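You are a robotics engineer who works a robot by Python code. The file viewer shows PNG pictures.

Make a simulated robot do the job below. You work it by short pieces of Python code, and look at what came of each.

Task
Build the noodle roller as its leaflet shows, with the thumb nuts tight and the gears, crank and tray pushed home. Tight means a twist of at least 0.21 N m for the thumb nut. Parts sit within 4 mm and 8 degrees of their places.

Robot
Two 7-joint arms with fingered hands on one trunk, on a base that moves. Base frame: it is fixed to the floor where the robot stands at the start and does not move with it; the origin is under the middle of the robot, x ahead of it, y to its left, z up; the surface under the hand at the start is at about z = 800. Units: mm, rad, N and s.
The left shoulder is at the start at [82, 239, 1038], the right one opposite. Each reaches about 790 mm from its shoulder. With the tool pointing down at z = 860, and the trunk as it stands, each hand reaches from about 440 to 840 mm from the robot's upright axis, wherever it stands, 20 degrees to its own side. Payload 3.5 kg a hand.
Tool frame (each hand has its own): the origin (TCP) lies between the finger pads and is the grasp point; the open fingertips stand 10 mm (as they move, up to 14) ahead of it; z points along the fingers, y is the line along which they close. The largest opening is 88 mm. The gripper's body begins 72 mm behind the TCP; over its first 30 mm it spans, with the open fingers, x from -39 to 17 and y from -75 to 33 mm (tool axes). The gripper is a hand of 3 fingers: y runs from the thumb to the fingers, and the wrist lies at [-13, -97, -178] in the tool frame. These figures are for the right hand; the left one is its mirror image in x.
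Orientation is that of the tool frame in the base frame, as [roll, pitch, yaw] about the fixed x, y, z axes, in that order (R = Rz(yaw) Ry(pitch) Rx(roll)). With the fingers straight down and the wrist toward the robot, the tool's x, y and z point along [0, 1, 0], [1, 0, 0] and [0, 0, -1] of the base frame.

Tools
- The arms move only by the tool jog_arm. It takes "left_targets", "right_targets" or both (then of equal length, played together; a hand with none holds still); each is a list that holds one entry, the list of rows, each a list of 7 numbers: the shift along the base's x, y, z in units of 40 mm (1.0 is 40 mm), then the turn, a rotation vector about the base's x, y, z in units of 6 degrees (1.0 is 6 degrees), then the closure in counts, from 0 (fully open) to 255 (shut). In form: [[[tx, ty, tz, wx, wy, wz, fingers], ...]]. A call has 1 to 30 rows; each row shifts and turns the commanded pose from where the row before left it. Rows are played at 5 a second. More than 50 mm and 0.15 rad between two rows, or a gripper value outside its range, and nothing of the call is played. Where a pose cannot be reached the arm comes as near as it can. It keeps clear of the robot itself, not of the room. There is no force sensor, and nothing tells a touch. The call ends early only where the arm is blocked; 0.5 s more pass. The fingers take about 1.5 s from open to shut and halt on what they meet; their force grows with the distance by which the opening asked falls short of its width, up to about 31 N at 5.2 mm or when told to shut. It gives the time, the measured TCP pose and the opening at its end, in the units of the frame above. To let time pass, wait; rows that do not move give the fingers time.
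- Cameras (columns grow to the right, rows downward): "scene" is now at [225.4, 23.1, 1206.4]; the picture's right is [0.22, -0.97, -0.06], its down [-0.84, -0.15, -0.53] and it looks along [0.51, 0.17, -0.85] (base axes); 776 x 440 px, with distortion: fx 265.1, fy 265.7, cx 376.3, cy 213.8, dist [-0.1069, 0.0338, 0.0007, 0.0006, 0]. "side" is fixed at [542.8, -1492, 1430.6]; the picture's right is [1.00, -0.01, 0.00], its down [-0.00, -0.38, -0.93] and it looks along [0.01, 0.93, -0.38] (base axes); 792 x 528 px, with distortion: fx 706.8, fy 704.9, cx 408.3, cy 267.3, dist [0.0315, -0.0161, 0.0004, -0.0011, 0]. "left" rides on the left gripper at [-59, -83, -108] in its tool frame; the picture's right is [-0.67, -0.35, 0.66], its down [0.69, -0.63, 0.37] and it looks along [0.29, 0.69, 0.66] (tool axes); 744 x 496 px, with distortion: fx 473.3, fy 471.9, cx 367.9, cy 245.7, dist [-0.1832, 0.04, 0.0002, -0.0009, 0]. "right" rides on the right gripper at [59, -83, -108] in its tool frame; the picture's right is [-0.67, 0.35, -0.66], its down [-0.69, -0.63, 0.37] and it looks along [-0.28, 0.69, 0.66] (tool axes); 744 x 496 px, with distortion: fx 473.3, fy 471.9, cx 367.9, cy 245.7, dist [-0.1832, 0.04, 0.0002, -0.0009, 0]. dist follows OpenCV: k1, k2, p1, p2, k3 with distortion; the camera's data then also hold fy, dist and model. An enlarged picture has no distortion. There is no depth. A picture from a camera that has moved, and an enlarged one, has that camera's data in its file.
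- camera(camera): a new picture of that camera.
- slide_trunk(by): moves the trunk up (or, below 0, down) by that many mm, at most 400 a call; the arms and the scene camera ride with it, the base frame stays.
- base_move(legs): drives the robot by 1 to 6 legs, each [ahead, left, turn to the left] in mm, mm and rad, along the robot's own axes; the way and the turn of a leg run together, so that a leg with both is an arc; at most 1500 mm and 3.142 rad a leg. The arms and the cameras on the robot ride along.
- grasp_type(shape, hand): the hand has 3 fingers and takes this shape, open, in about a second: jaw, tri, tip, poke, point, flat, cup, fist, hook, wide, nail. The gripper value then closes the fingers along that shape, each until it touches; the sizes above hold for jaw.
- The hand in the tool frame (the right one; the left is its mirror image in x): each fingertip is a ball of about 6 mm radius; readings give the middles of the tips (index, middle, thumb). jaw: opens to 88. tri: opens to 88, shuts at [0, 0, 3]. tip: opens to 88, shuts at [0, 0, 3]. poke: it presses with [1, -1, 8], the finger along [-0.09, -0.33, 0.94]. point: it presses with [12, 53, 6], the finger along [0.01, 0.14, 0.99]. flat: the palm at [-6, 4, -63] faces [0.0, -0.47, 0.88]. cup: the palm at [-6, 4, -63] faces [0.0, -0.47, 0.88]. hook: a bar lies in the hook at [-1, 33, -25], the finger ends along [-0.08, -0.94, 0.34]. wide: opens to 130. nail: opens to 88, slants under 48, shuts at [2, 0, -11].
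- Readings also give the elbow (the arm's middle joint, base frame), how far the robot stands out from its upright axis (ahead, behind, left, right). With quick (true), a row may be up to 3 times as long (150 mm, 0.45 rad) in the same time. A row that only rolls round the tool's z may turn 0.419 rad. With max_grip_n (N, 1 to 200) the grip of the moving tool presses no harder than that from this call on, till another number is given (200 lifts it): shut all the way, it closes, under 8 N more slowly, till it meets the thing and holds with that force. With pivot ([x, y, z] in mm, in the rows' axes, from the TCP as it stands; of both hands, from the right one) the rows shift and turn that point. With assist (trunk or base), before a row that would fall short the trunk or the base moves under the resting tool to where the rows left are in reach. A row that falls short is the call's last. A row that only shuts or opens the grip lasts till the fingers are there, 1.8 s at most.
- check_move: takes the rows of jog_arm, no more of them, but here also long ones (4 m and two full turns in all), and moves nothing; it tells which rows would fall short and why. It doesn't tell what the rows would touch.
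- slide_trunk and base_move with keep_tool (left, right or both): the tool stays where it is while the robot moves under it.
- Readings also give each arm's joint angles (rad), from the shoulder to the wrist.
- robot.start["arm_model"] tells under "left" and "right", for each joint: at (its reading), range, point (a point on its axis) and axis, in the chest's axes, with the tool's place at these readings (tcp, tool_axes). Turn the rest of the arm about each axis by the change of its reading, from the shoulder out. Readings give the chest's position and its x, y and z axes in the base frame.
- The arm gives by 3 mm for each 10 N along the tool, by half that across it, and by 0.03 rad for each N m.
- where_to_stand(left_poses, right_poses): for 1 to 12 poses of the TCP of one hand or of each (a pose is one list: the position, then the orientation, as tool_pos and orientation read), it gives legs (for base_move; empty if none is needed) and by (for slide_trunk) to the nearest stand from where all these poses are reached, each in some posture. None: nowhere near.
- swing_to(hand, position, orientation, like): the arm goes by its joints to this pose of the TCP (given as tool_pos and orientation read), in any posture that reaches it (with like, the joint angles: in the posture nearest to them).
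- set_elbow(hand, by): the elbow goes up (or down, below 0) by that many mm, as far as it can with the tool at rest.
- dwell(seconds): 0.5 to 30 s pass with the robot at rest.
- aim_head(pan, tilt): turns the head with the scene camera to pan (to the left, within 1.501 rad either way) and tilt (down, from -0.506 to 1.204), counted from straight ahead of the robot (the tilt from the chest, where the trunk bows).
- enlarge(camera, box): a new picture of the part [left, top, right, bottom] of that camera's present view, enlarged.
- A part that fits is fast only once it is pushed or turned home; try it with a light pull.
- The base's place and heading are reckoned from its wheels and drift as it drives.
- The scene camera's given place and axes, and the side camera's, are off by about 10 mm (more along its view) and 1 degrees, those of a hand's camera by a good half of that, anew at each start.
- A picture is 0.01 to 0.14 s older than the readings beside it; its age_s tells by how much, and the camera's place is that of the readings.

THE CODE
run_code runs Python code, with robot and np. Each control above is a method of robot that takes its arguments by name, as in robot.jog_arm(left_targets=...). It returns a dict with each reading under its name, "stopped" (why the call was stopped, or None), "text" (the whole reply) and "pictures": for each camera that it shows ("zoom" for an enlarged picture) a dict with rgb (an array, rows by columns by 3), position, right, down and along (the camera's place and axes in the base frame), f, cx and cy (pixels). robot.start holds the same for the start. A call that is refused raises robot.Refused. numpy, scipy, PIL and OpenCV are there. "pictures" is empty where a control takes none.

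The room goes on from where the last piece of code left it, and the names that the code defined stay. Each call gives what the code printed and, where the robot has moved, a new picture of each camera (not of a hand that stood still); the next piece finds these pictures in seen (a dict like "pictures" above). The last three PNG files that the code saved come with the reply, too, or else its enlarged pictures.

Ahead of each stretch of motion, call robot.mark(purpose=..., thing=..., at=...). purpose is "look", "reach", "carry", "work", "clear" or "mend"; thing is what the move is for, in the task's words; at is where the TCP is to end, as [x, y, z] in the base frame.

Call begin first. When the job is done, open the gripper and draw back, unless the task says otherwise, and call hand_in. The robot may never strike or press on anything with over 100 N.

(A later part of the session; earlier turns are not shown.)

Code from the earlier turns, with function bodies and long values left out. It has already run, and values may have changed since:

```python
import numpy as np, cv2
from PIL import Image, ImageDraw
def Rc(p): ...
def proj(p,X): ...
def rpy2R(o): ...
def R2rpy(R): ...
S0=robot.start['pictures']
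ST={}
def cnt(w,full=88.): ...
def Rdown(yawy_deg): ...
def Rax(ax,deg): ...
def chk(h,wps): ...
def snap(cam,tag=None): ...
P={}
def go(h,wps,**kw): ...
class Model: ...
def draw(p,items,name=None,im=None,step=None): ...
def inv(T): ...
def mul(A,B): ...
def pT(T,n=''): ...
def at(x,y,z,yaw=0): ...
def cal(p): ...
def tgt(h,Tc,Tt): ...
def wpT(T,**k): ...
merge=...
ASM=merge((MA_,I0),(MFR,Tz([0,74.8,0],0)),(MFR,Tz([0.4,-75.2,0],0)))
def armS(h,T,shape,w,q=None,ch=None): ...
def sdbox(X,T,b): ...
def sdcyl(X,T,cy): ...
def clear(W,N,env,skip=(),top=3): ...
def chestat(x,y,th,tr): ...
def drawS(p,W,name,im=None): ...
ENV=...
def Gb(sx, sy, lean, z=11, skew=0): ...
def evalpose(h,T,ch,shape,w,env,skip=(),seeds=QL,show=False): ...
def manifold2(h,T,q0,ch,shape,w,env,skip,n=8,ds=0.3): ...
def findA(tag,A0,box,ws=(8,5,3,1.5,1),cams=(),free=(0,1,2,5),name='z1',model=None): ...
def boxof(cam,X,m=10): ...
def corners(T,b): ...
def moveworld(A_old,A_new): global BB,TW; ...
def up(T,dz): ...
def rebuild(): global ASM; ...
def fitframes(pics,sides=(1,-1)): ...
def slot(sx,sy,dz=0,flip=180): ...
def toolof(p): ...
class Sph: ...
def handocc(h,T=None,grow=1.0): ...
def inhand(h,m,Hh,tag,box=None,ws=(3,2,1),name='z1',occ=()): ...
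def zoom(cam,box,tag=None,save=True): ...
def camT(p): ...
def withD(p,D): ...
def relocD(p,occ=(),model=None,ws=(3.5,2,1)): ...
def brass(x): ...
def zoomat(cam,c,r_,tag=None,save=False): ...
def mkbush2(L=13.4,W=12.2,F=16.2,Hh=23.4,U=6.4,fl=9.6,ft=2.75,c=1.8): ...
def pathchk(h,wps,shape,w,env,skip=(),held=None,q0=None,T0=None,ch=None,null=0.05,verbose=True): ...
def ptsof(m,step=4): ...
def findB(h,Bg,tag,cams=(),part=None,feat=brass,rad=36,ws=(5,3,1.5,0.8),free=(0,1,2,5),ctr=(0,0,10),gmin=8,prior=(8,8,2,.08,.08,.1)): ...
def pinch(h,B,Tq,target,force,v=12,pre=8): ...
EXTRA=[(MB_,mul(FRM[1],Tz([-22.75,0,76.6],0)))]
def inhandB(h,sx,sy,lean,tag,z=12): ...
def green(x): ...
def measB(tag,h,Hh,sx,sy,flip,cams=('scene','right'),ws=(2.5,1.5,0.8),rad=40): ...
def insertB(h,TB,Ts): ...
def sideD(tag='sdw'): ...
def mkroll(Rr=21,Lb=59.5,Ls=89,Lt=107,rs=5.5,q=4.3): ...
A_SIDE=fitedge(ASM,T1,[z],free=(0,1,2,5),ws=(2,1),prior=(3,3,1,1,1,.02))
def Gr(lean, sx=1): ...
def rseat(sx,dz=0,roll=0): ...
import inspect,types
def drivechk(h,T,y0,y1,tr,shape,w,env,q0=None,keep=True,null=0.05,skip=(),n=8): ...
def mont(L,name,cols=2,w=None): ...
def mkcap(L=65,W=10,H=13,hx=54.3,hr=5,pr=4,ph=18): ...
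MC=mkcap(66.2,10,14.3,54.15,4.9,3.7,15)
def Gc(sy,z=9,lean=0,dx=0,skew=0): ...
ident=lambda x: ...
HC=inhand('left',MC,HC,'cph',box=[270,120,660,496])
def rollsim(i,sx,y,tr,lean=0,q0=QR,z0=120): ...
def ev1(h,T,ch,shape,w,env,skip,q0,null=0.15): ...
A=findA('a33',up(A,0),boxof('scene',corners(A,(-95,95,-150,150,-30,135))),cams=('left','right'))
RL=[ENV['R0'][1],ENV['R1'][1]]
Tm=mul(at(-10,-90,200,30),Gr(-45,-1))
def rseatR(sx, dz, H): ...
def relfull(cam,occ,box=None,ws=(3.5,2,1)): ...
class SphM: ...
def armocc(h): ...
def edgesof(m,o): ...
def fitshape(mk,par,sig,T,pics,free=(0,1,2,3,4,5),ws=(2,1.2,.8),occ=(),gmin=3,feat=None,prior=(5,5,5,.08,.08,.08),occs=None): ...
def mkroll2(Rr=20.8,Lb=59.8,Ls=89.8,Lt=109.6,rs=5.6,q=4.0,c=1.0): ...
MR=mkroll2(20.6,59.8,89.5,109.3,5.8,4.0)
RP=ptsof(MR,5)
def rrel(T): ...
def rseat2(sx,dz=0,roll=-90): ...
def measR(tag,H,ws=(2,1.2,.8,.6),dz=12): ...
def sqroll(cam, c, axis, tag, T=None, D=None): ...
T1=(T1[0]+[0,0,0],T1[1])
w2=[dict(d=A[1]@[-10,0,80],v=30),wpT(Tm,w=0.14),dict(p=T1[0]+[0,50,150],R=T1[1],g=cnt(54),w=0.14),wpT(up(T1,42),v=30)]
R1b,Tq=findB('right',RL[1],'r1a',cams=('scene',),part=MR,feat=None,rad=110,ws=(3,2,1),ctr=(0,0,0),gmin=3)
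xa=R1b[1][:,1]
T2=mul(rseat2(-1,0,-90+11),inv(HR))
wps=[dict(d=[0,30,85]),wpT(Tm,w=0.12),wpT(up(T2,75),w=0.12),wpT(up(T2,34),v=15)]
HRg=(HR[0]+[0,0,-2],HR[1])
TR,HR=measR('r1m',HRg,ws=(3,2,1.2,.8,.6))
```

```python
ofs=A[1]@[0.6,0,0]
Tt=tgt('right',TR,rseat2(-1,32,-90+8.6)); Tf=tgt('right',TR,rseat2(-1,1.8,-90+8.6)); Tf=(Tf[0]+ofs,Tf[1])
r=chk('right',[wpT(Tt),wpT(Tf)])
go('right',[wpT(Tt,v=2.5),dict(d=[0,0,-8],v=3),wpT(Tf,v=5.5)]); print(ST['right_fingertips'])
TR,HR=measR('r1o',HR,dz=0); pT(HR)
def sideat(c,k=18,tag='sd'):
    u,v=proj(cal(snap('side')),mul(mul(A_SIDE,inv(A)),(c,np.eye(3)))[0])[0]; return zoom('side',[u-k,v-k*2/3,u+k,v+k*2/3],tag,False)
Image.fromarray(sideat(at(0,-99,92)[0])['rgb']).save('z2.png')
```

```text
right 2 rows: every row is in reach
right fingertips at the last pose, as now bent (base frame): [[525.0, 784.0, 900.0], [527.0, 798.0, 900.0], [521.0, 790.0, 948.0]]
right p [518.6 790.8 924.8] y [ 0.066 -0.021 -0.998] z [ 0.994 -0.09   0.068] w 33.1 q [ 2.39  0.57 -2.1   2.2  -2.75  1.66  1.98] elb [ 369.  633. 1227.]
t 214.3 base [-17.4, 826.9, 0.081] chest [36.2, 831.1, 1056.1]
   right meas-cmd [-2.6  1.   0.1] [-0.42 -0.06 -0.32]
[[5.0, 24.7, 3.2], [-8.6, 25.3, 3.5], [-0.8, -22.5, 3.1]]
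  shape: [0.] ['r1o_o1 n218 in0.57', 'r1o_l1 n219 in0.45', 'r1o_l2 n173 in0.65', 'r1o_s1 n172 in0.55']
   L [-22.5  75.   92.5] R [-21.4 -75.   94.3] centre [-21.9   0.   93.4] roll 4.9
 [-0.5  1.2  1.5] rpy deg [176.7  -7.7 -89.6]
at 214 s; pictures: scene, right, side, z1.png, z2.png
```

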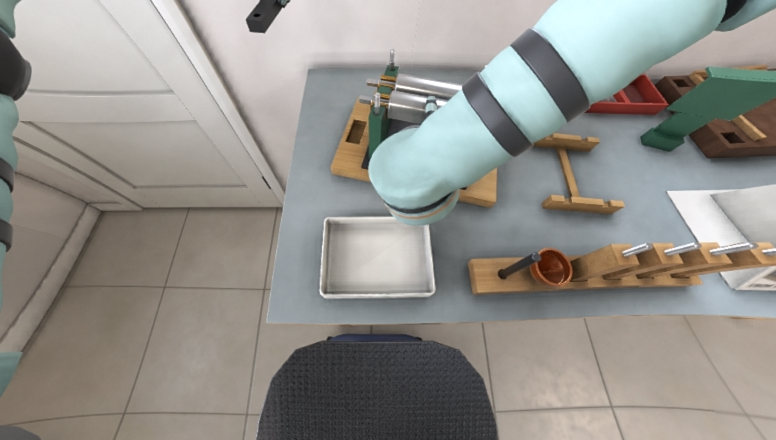

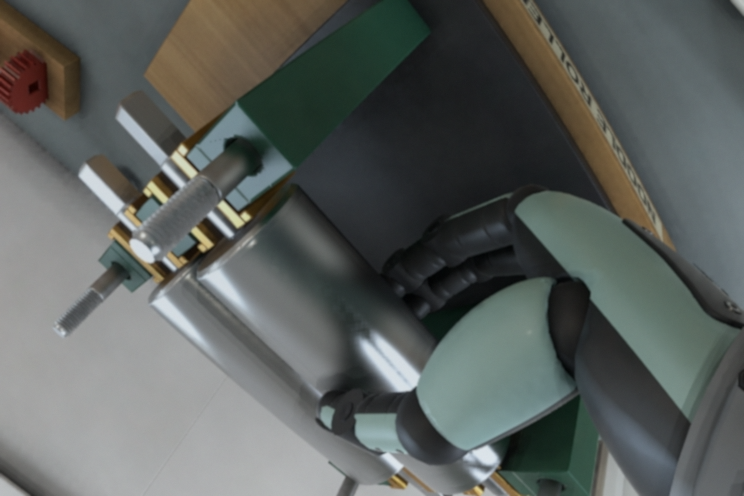

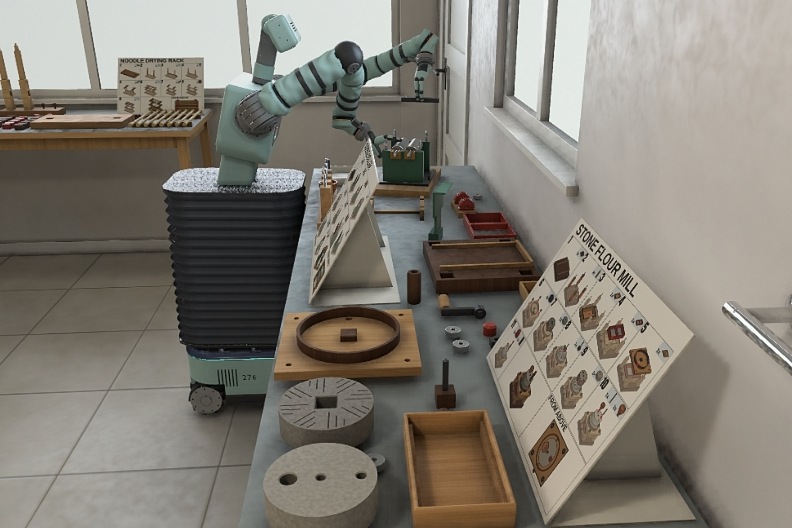

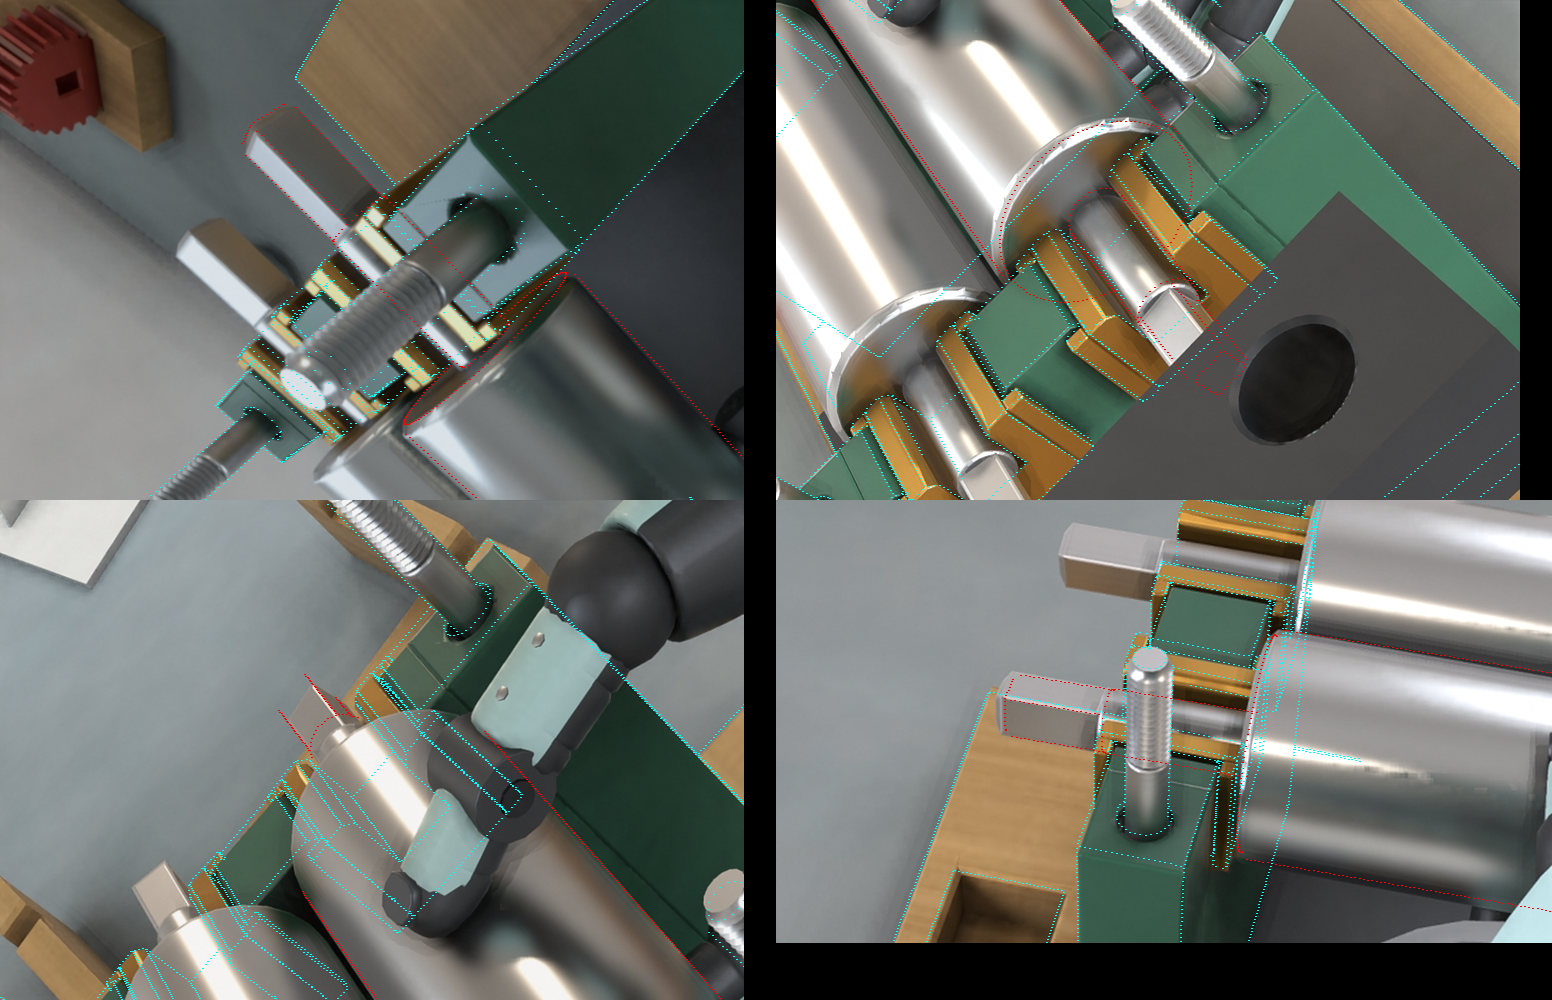

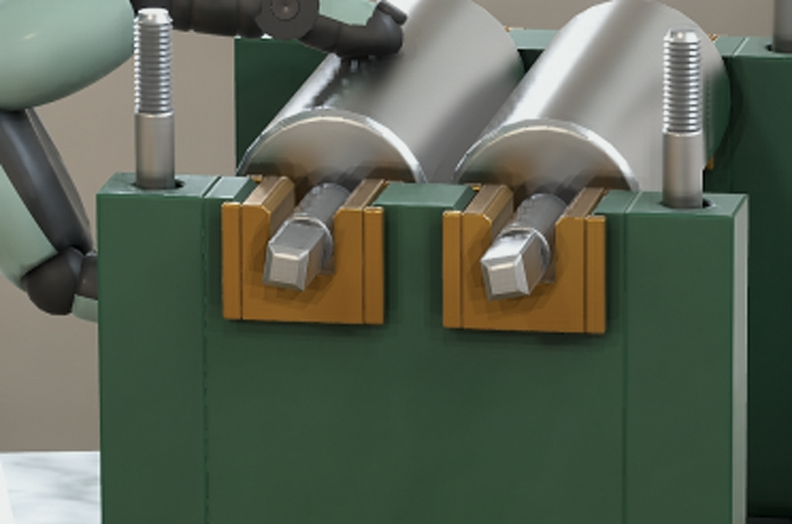

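```python
ENV['Rf']=(MR,rseat2(-1,0,0))
Tobs=(np.array([520,540,1030.]),Rdown(88))
w1=[dict(d=[0,0,-1.5]),dict(g=cnt(60),gnow=True),dict(d=A[1]@[-48,0,-3],v=16)]
w2=[dict(d=A[1]@[-5,0,85],v=30),dict(p=Tm[0]+[-30,-20,10],R=Tm[1],w=0.14),wpT(Tobs,w=0.14)]
pathchk('right',w1+w2,'jaw',60,ENV); r=chk('right',w1+w2)
def cseat(sy,dz=0,flip=0): return at(0,75*sy,101+dz,flip)
HC=inhand('left',MC,HC,'cph',box=[200,120,660,496])
Tc=mul(cseat(-1,0),inv(HC)); pT(Tc)
wl=[dict(p=Tc[0]+[10,60,95],R=Tc[1]),wpT(up(Tc,46),v=25),wpT(Tc)]
pathchk('left',wl,'jaw',18,ENV,held=(ptsof(MC),HC)); chk('left',wl)
assert 'every row is in reach' in r['text']
go('right',w1[:1],quiet=True)
robot.mark(purpose='clear',thing='roller',at=[float(x) for x in Tobs[0]])
go('right',w1[1:]+w2)
Image.fromarray(sideat(at(0,-99,92)[0])['rgb']).save('z2.png')
```

```text
wp 0 [521. 790. 923.] (7.5, 'Rf', 'ttip')  m 0.09 e 0 [ 2.37  0.57 -2.11  2.19 -2.77  1.65  1.99] [ 375.  631. 1222.]
  wp 1 [521. 790. 923.] (7.5, 'Rf', 'ttip')  m 0.10 e 0 [ 2.38  0.57 -2.11  2.19 -2.77  1.64  1.99] [ 374.  631. 1223.]
  wp 2 [474. 797. 920.] (8.7, 'Rf', 'ttip')  m 0.10 e 0 [ 2.42  0.48 -2.08  2.29 -2.74  1.75  2.09] [ 365.  663. 1230.]
  wp 3 [ 469.  798. 1005.] (17.0, 'Rf', 'itip')  m 0.15 e 0 [ 2.59  0.65 -1.95  2.33 -2.53  1.71  1.9 ] [ 331.  619. 1283.]
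  wp 4 [ 487.  682. 1044.] (20.0, 'asm', 'itip')  m 0.14 e 0 [ 2.45  1.35 -1.75  2.01 -1.6   1.7   0.27] [ 289.  422. 1238.]
  wp 5 [ 520.  540. 1030.] (60.4, 'asm', 'mtip')  m 0.52 e 0 [ 1.98  1.61 -1.52  1.52 -1.19  1.69  1.49] [ 259.  355. 1164.]
right 13 rows: every row is in reach
right fingertips at the last pose, as now bent (base frame): [[517.0, 566.0, 1027.0], [531.0, 565.0, 1026.0], [520.0, 517.0, 1028.0]]
  edges: ['cph n255 in0.85']
t=214.3 in hand [-0.  -1.8 12.3] rpy deg [-177.4   -1.6    0.3]
   world [ 585.4 1019.3 1037.6] rpy deg [ 2.5  1.4 -5.7]
   tips in part [[-5.7, -14.5, 9.4], [9.3, -13.8, 9.5], [-0.1, 12.9, 8.5]]
 [530.6 713.5 945.8] rpy deg [177.4  -1.6  -8.3]
  wp 0 [ 541.  773. 1041.] (78.5, 'asm', 'mtip') (64.8, 'asm', 'part') m 0.13 e 0 [ 1.85  0.35 -0.7   1.    2.32 -1.88 -0.13] [ 379. 1056. 1087.]
  wp 1 [531. 713. 992.] (42.0, 'Rf', 'ttip') (14.7, 'asm', 'part') m 0.57 e 0 [ 1.8   0.19 -0.7   0.96  2.14 -1.76 -0.17] [ 376. 1015. 1059.]
  wp 2 [531. 713. 946.] (2.8, 'Rf', 'ttip') (0.7, 'asm', 'part') m 0.58 e 0 [ 1.7   0.18 -0.72  1.01  2.05 -1.7  -0.21] [ 374. 1020. 1027.]
left 5 rows: every row is in reach
left fingertips at the last pose, as now bent (base frame): [[522.0, 699.0, 942.0], [536.0, 697.0, 942.0], [531.0, 725.0, 942.0]]
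right p [ 518.8  540.  1029.3] y [ 0.033  0.999 -0.003] z [ 0.006 -0.003 -1.   ] w 62.0 q [ 2.36  1.6  -2.01  1.53 -1.03  1.59  1.44] elb [ 248.  362. 1199.]
t 222.9 base [-17.4, 826.9, 0.081] chest [34.9, 828.0, 1056.5]
   right meas-cmd [-1.2  0.  -0.7] [-0.16 -0.34  0.13]
at 223 s; pictures: scene, right, side, z1.png, z2.png
```

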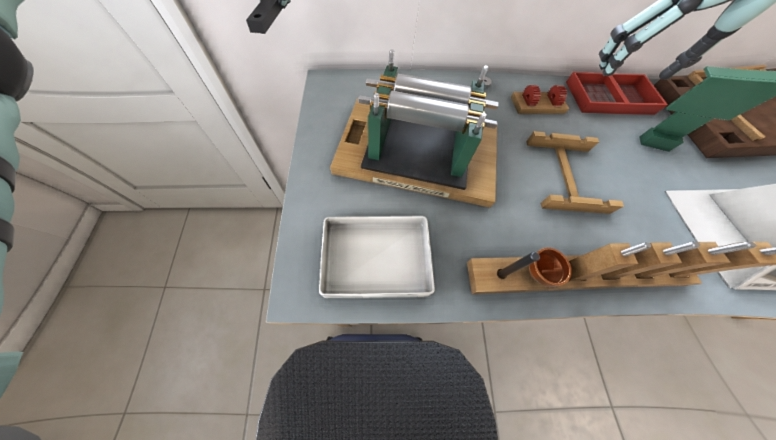

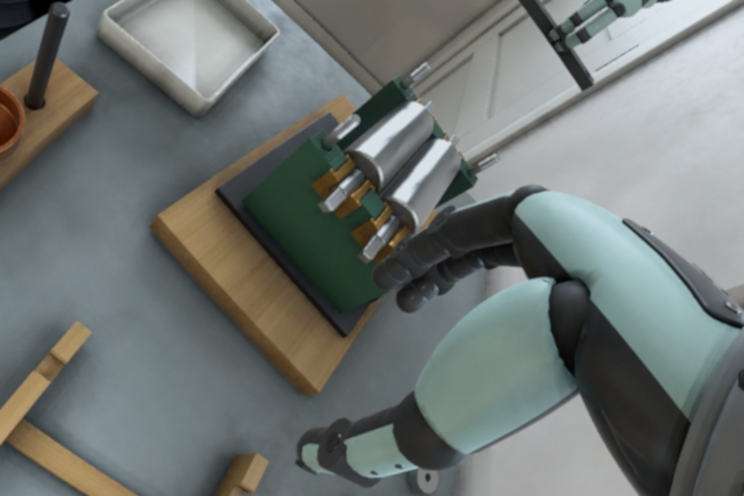

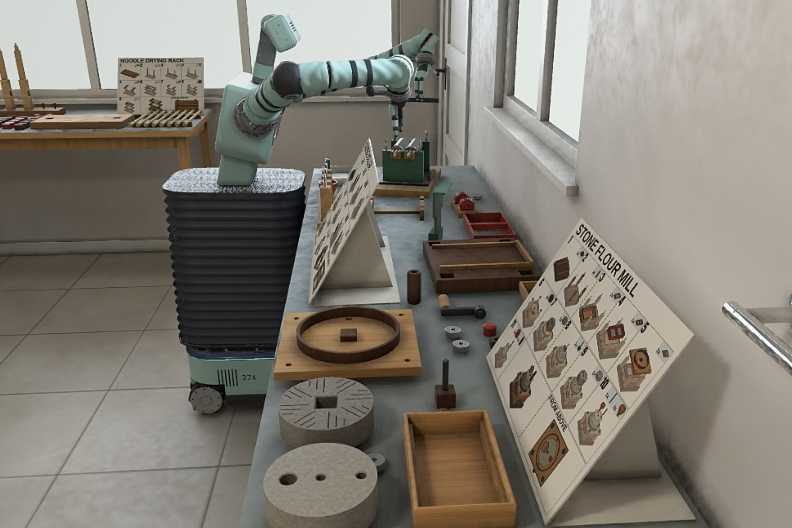

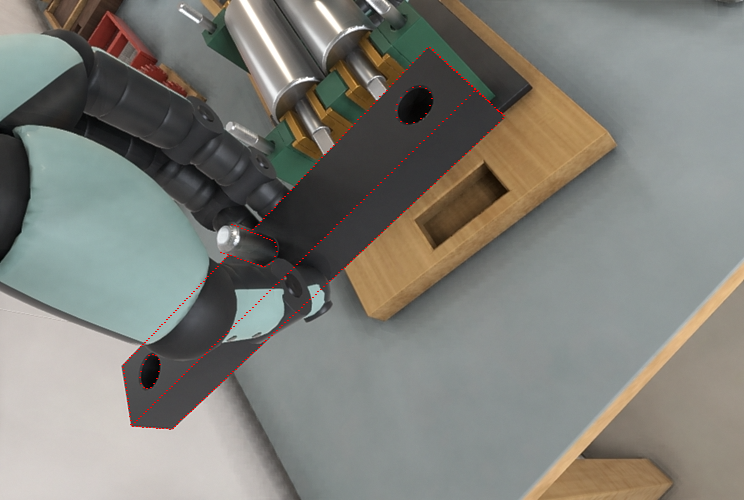

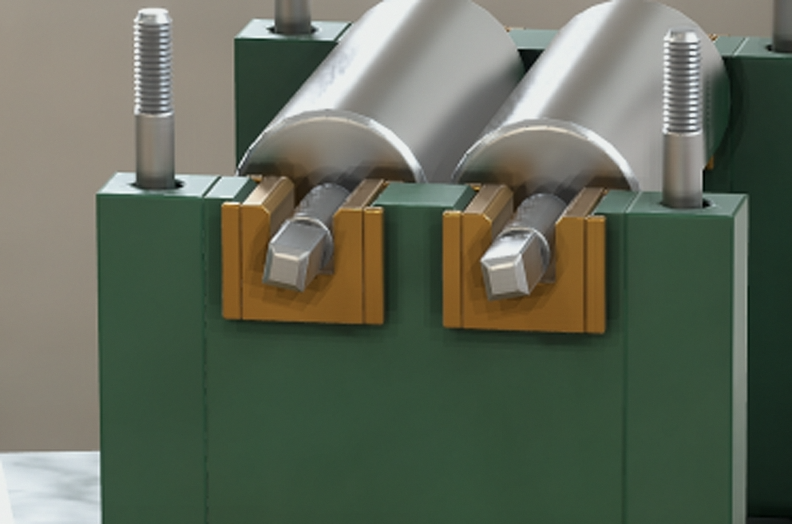

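```python
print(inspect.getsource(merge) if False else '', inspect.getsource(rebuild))
RS={1:mul(inv(A),rseat2(1,0,-10)),-1:mul(inv(A),rseat2(-1,0,9))}
def rotmodel(m,T):
    # keep boxes/cyls axis-aligned (nominal), rotate edges only
    t,R=T; return Model([np.array(b)+np.repeat(t,2) for b in m.boxes],[(R@a+t,R@b+t) for a,b in m.edges],[(ax_,tuple(np.array(c)+t),r,a0+t[ax_],a1+t[ax_]) for ax_,c,r,a0,a1 in m.cyls])
MRc=Model([],[e for e in MR.edges if abs(e[0][1])<61],MR.cyls)
I4=(np.zeros(3),np.eye(3))
EXTRA+= [(rotmodel(MRc,(RS[s][0],np.eye(3))),I4) for s in(1,-1)]; rebuild(); ENV['asm']=(ASM,A); print(len(ASM.cyls),ASM.cyls[:5])
robot.mark(purpose='carry',thing='cap',at=[float(x) for x in Tc[0]])
go('left',[dict(p=Tc[0]+[10,60,90],R=Tc[1]),wpT(up(Tc,43),v=25)])
def measP(tag,h,m,H,views,ws=(2.5,1.5,.8),feat=None,gmin=3,free=(0,1,2,3,4,5),prior=(5,5,5,.08,.08,.08),others=(),name='z1'):
    # views: (cam, point in part, radius); every camera is first fixed against the assembly
    fo=snap(h,tag+'_full'); Tq=toolof(fo); T0=mul(Tq,H); ho=handocc(h,Tq); oh='left' if h=='right' else 'right'
    Do=relocD(fo,[(m,T0),ho],ws=(3.5,2,1,.7)); T0=mul(Do,T0); ho=(ho[0],mul(Do,Tq)); lo=[handocc(oh)]+list(others); ao=[armocc('left'),armocc('right')]
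    D={h:Do}; pics=[]; occs=[]
    for k,(cam,x,rad) in enumerate(views):
        if cam not in D:
            if cam=='scene': D[cam]=relfull('scene',ao+[(m,T0)],boxof('scene',corners(A,(-95,95,-150,150,-30,135))))
            elif cam=='side':
                D0=mul(A,inv(A_SIDE)); p=withD(sideat(at(0,0,60)[0],45,tag+'_sw'),D0); D[cam]=mul(relocD(p,ao+[(m,T0)],ws=(6,3.5,2,1)),D0)
            else: D[cam]=relfull(cam,lo+[ho,(m,T0)])
        c=T0[0]+T0[1]@np.array(x,float)
        pics.append(withD(zoomat(cam,c,rad,'%s_%s%d'%(tag,cam,k)) if cam!='side' else sideat(c,rad*.4,'%s_%s%d'%(tag,cam,k)),D[cam])); occs.append(ao if cam in('scene','side') else [])
    T,_=fitshape(lambda z:m,[0],[1],T0,pics,free=free,ws=ws,occ=[ho,(ASM,A)]+lo,occs=occs,gmin=gmin,feat=feat,prior=prior); pT(mul(inv(A),T),'   in A')
    mont([draw(q,[(m,T),(ASM,A)]) for q in pics],name); LAST[:]=[pics,ho,occs]
    return T,mul(inv(ho[1]),T)
LAST=[]
TC,HC=measP('c1a','left',MC,HC,[('left',(-40,0,0),45),('scene',(0,0,0),70),('right',(0,0,-5),75),('side',(0,0,-10),65)])
print('holes in A',[(mul(inv(A),TC)[0]+mul(inv(A),TC)[1]@[s*54.15,0,0]).round(1) for s in(-1,1)])
```

```text
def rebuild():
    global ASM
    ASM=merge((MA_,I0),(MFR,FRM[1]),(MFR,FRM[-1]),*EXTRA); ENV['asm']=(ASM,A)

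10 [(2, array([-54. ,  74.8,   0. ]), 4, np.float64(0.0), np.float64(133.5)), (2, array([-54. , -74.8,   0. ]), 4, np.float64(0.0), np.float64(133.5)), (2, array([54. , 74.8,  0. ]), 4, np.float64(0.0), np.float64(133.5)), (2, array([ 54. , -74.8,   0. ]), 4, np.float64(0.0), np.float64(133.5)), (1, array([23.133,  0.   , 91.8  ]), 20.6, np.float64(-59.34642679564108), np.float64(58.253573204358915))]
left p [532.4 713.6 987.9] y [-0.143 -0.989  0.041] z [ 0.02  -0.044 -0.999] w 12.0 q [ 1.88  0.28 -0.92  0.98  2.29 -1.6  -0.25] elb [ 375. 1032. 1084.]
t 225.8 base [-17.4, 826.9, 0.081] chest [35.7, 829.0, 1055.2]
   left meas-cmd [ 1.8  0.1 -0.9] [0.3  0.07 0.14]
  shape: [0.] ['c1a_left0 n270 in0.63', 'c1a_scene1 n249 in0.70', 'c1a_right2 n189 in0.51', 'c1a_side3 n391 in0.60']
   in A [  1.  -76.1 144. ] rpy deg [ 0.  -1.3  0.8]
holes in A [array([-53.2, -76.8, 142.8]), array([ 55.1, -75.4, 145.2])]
at 226 s; pictures: scene, left, side, z1.png
```

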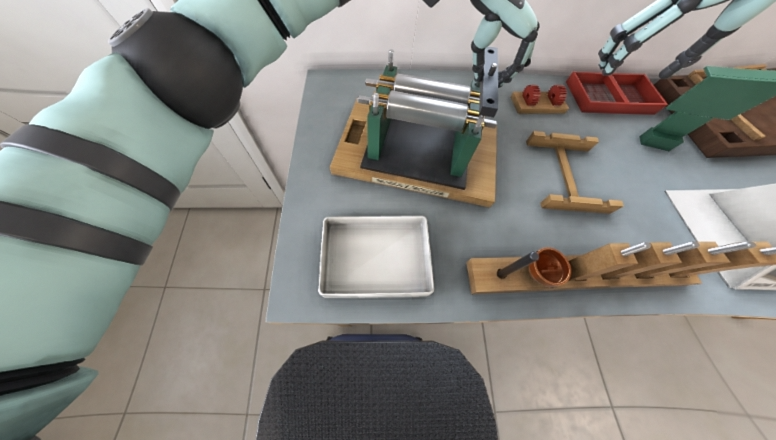

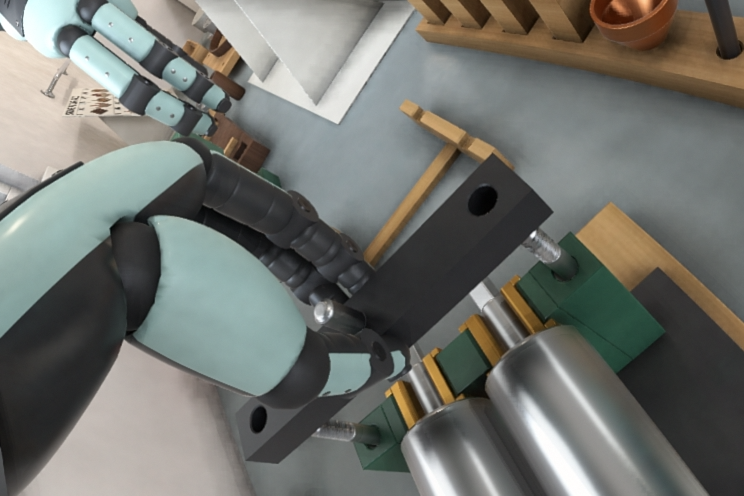

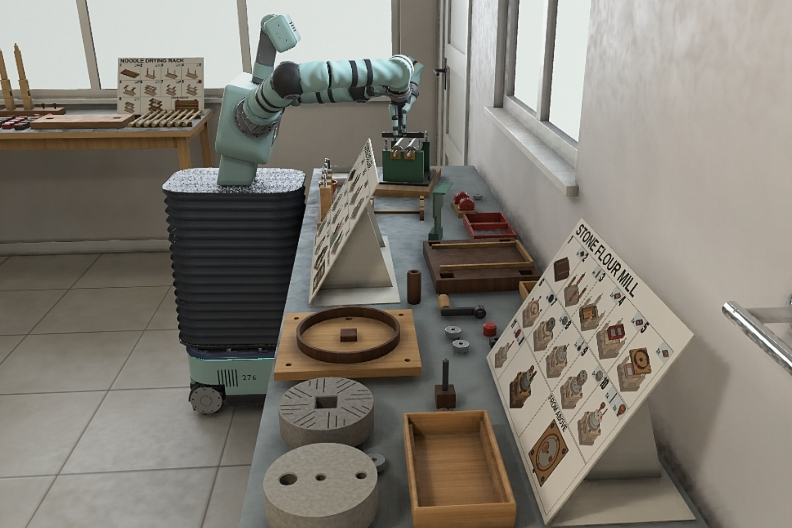

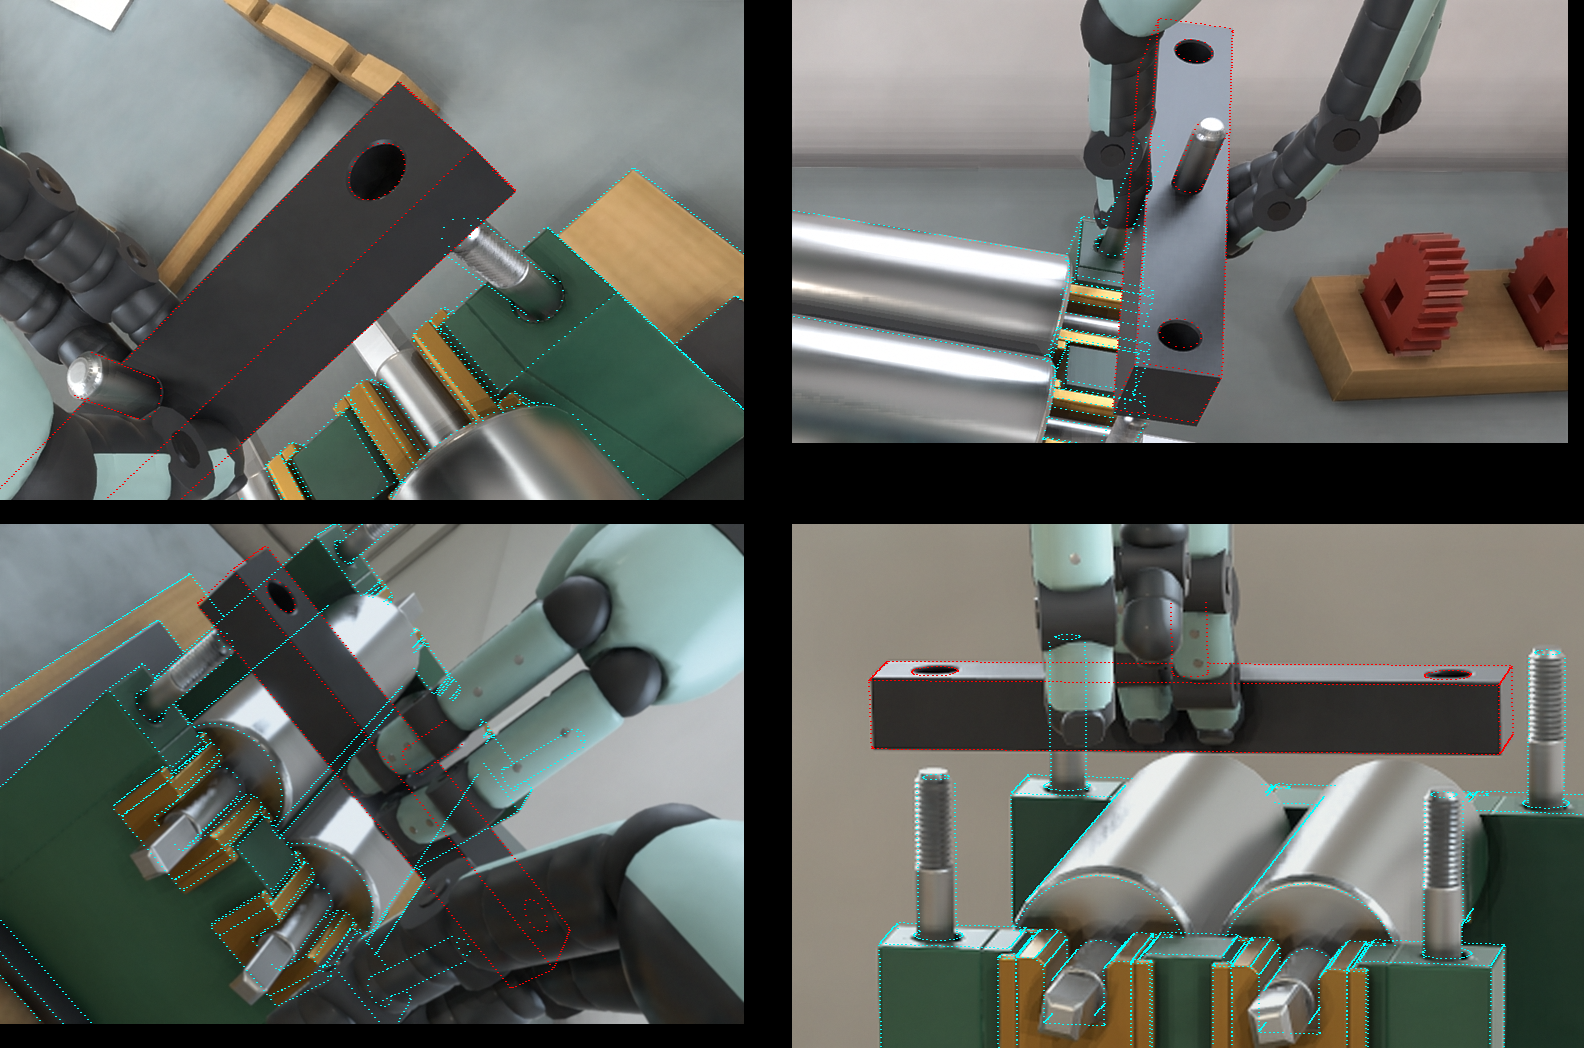

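```python
def cseat(sy,dz=0,flip=0): return at(-0.2,74.8*sy,101+dz,flip)
Tt=tgt('left',TC,cseat(-1,37))
go('left',[wpT(Tt,v=3),dict(d=[0,0,-8],v=2),dict(d=[0,0,-12],v=4)]); print(ST['left_fingertips'])
TC,HC=measP('c1b','left',MC,HC,[('left',(-40,0,0),45),('scene',(0,0,0),70),('right',(0,0,-5),75),('side',(0,0,-10),65)])
```

```text
left p [530.9 714.1 962.7] y [-0.157 -0.987  0.044] z [ 0.002 -0.044 -0.999] w 12.0 q [ 1.83  0.27 -0.93  0.99  2.27 -1.58 -0.28] elb [ 375. 1030. 1065.]
t 228.0 base [-17.4, 826.9, 0.081] chest [35.9, 828.8, 1055.2]
   left meas-cmd [ 0.9 -0.8 -0.2] [ 0.13 -0.23  0.08]
[[-5.6, 12.9, 2.2], [8.5, 12.6, 3.7], [0.2, -14.7, 3.1]]
Traceback (most recent call last):
  File "code148", line 4, in <module>
    TC,HC=measP('c1b','left',MC,HC,[('left',(-40,0,0),45),('scene',(0,0,0),70),('right',(0,0,-5),75),('side',(0,0,-10),65)])
          ~~~~~^^^^^^^^^^^^^^^^^^^^^^^^^^^^^^^^^^^^^^^^^^^^^^^^^^^^^^^^^^^^^^^^^^^^^^^^^^^^^^^^^^^^^^^^^^^^^^^^^^^^^^^^^^^^^
  File "code147", line 13, in measP
    fo=snap(h,tag+'_full'); Tq=toolof(fo); T0=mul(Tq,H); ho=handocc(h,Tq); oh='left' if h=='right' else 'right'
                               ~~~~~~^^^^
  File "code79", line 6, in toolof
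    p=p.get('raw',p); return mul((np.array(p['position']),Rc(p)),inv(TC[p['cam']]))
                                                                     ~~^^^^^^^^^^
TypeError: tuple indices must be integers or slices, not str
at 228 s; pictures: scene, left, side
```

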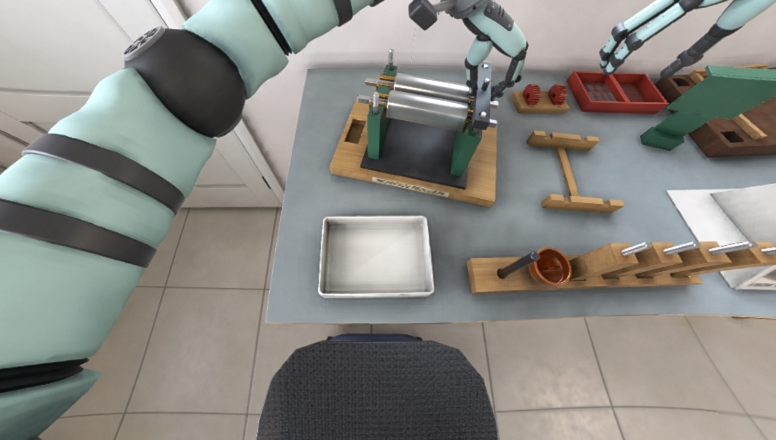

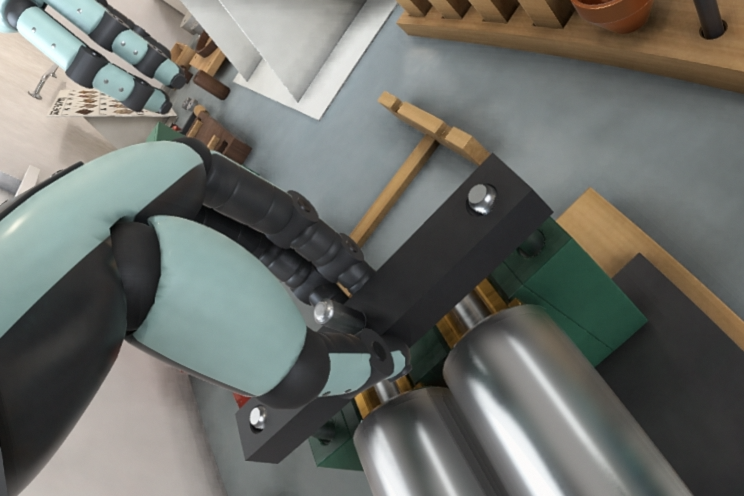

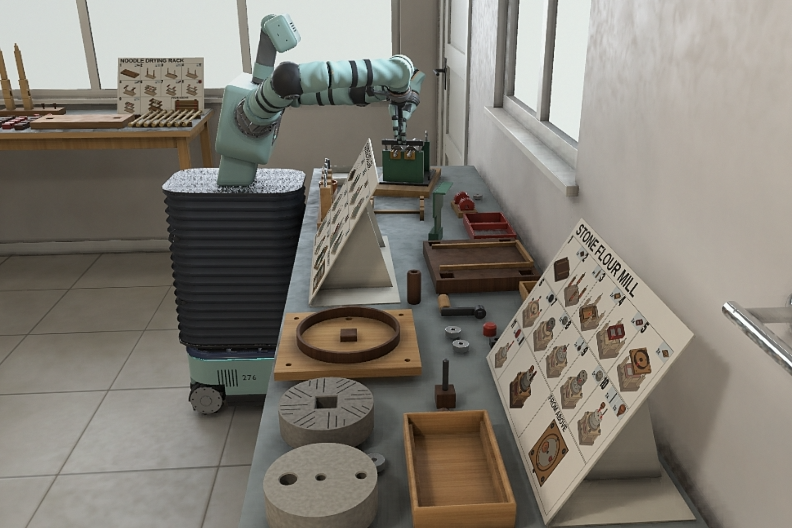

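```python
import linecache
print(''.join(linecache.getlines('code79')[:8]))
used=set()
for k,v in list(globals().items()):
    if isinstance(v,types.FunctionType) and v.__module__!='scipy.optimize._lsq.least_squares':
        def names(c):
            s=set(c.co_names)
            for x in c.co_consts:
                if isinstance(x,types.CodeType): s|=names(x)
            return s
        used|={n for n in names(v.__code__) if n in globals() and not isinstance(globals()[n],(types.FunctionType,types.ModuleType,type))}
print(sorted(used))
```

```text
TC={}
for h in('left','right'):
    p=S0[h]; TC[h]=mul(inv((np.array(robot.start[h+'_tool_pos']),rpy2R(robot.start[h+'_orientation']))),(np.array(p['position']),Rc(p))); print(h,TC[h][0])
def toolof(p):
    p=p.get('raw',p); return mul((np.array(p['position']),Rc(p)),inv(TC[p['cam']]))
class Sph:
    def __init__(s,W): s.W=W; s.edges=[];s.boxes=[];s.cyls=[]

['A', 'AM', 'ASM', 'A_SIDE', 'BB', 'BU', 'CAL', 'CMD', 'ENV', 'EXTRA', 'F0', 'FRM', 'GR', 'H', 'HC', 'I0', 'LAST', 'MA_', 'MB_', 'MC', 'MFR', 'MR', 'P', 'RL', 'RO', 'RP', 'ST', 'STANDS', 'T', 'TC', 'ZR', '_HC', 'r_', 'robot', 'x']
at 228 s; pictures: none, as the robot has not moved
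```

```python
TC={}
for h in('left','right'):
    p=S0[h]; TC[h]=mul(inv((np.array(robot.start[h+'_tool_pos']),rpy2R(robot.start[h+'_orientation']))),(np.array(p['position']),Rc(p))); print(h,TC[h][0])
go('left',[dict(d=[0,0,-16],v=5.5)])
CV=[('left',(-40,0,0),45),('scene',(0,0,0),70),('right',(0,0,-5),75),('side',(0,0,-10),65)]
Tcap,HC=measP('c1b','left',MC,HC,CV)
```

```text
left [ -58.827  -84.341 -106.691]
right [  59.709  -81.421 -108.85 ]
left p [529.9 713.8 947. ] y [-0.159 -0.986  0.046] z [ 0.001 -0.046 -0.999] w 12.0 q [ 1.8   0.27 -0.94  1.01  2.24 -1.55 -0.29] elb [ 377. 1035. 1057.]
t 228.9 base [-17.4, 826.9, 0.081] chest [36.0, 828.8, 1055.2]
   left meas-cmd [-0.1 -1.1  0.1] [ 0.03 -0.15 -0.03]
  shape: [0.] ['c1b_left0 n253 in0.36', 'c1b_scene1 n260 in0.41', 'c1b_right2 n171 in0.36', 'c1b_side3 n329 in0.37']
   in A [ -0.6 -75.9 102.5] rpy deg [-2.5 -1.1 -0.5]
at 229 s; pictures: scene, left, side, z1.png
```

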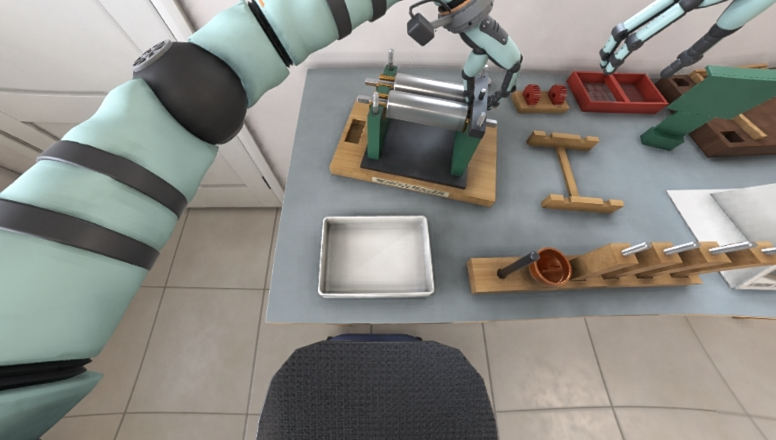

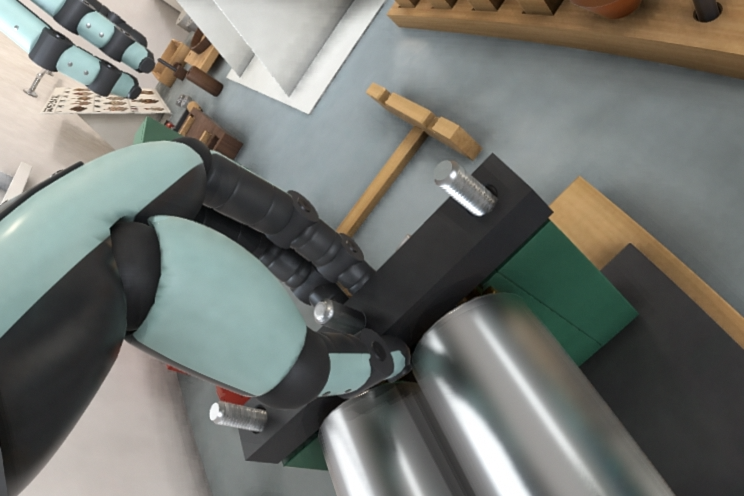

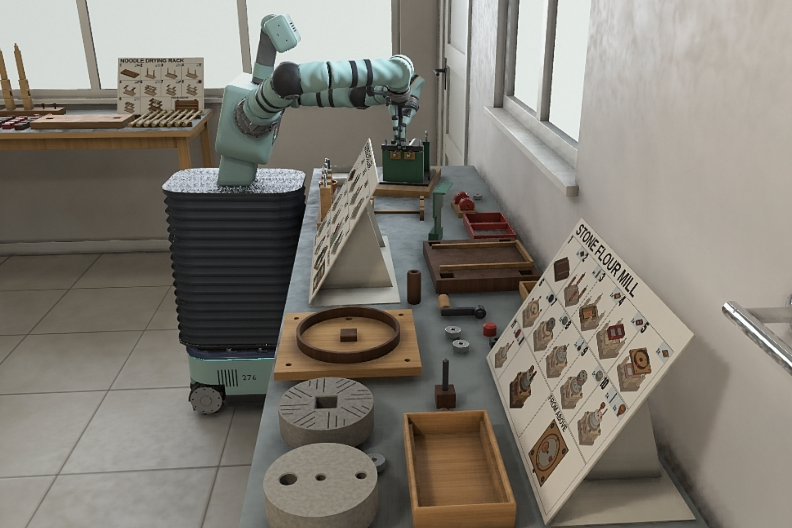

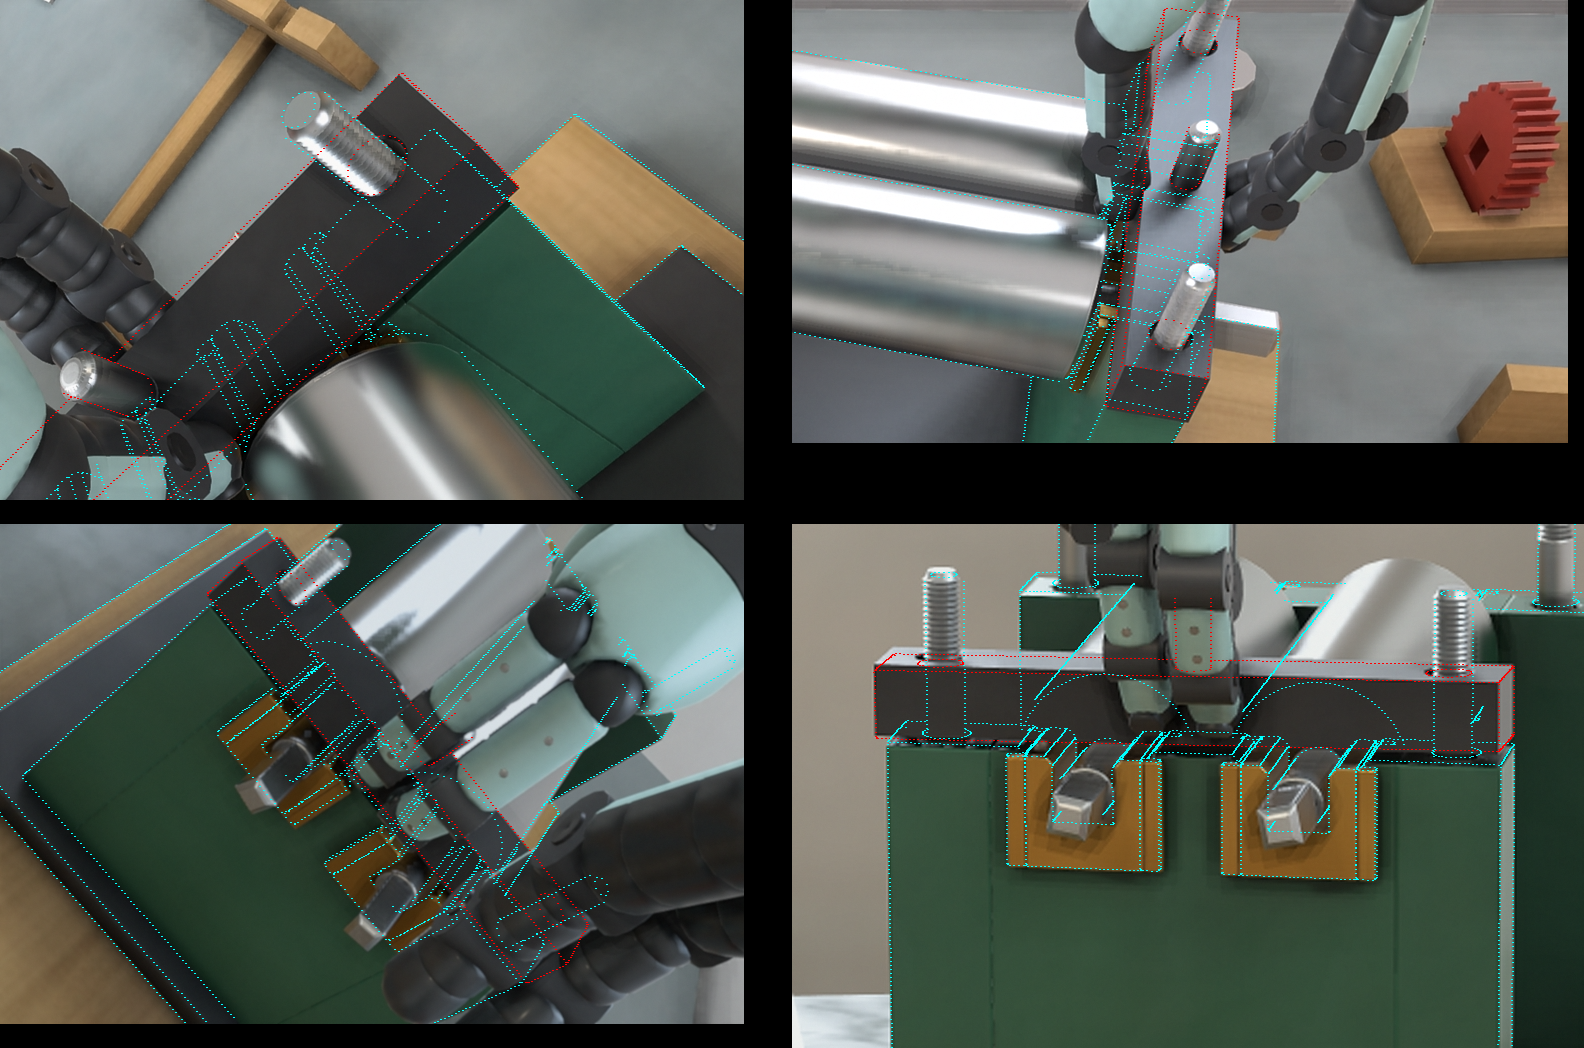

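```python
import time; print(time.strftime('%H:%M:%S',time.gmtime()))
print([(k,P[k]['cam'],round(P[k]['t']),np.round(P[k]['base'],0).tolist()) for k in P if P[k]['base'][1]<100][:70])
for k in('wall','sill','table'): print(k,ENV[k][0].boxes,ENV[k][1][0],np.degrees(R2rpy(ENV[k][1][1])))
```

```text
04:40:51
Traceback (most recent call last):
  File "code151", line 2, in <module>
    print([(k,P[k]['cam'],round(P[k]['t']),np.round(P[k]['base'],0).tolist()) for k in P if P[k]['base'][1]<100][:70])
                                                                                            ~~~~^^^^^^^^
KeyError: 'base'
at 229 s; pictures: none, as the robot has not moved
```

```python
print([(k,P[k].get('cam'),round(P[k].get('t',0)),np.round(P[k]['position'],0).astype(int).tolist()) for k in P if P[k]['position'][1]<150 and P[k].get('cam')!='side'][:90])
for k in('wall','sill','table'): print(k,ENV[k][0].boxes,ENV[k][1][0],np.degrees(R2rpy(ENV[k][1][1])))
```

```text
[('a1_scene', 'scene', 10, [124, -340, 1386]), ('a1_left', 'left', 10, [218, 47, 1324]), ('a1_right', 'right', 10, [384, -280, 1269]), ('z4', 'scene', 10, [124, -340, 1386]), ('z5', 'scene', 10, [124, -340, 1386]), ('a2_right', 'right', 15, [341, -297, 1198]), ('a3_scene', 'scene', 17, [124, -340, 1386]), ('a3_right', 'right', 17, [342, -285, 1094]), ('s0_scene', 'scene', 0, [225, 23, 1206]), ('s0_right', 'right', 0, [385, 62, 1119]), ('sc1', 'scene', 2, [199, 95, 1255]), ('sc2', 'scene', 2, [217, -64, 1228]), ('a3_zl', 'scene', 17, [124, -340, 1386]), ('a3_zr', 'scene', 17, [124, -340, 1386]), ('a3_rz', 'right', 17, [342, -285, 1094]), ('a3_sz', 'scene', 17, [124, -340, 1386]), ('a2_c', 'right', 15, [341, -297, 1198]), ('a3_hand', 'scene', 17, [124, -340, 1386]), ('a4_right', 'right', 18, [338, -301, 1006]),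 ('a5_right', 'right', 22, [337, -287, 974]), ('a6_right', 'right', 23, [338, -297, 1074]), ('a6_s', 'scene', 23, [125, -340, 1386]), ('a7_right', 'right', 27, [345, -791, 1266]), ('a8_left', 'left', 32, [330, -404, 1298]), ('a8_right', 'right', 32, [345, -791, 1266]), ('a9_left', 'left', 36, [402, -507, 972]), ('a9_right', 'right', 36, [345, -791, 1266]), ('a9_scene', 'scene', 36, [126, -346, 1386]), ('a9_s', 'scene', 36, [126, -346, 1386]), ('a9_b', 'left', 36, [402, -507, 972]), ('a9_f', 'left', 36, [402, -507, 972]), ('a10_left', 'left', 38, [400, -504, 973]), ('a11_b', 'left', 39, [454, -563, 947]), ('a12_b', 'left', 42, [456, -560, 920]), ('a13_b', 'left', 44, [443, -549, 1012]), ('a14_b', 'left', 45, [405, -509, 1102]), ('a14_r', 'right', 45, [346, -888, 1266]), ('a15_b', 'left', 48, [334, -140, 1249]), ('a15_r', 'right', 48, [407, -695, 1271])]
wall [array([   32.,   200., -2500.,  1500.,     0.,  2500.])] [802.743 815.339   0.   ] [0.    0.    4.442]
sill [array([   -3.,    50., -1500.,    30.,  1025.,  1053.])] [802.743 815.339   0.   ] [0.    0.    4.442]
table [array([ -575.,     0., -1800.,   225.,   700.,   801.])] [802.743 815.339   0.   ] [0.    0.    4.442]
at 229 s; pictures: none, as the robot has not moved
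```

```python
Image.fromarray(P['a9_scene']['rgb']).resize((1552,880),Image.LANCZOS).save('a.png'); Image.fromarray(P['a1_right']['rgb']).resize((1488,992),Image.LANCZOS).save('b.png')
sd=zoom('side',[400,200,720,413],'sdr',True)
```

```text
at 229 s; pictures: a.png, b.png, sdr.png
```

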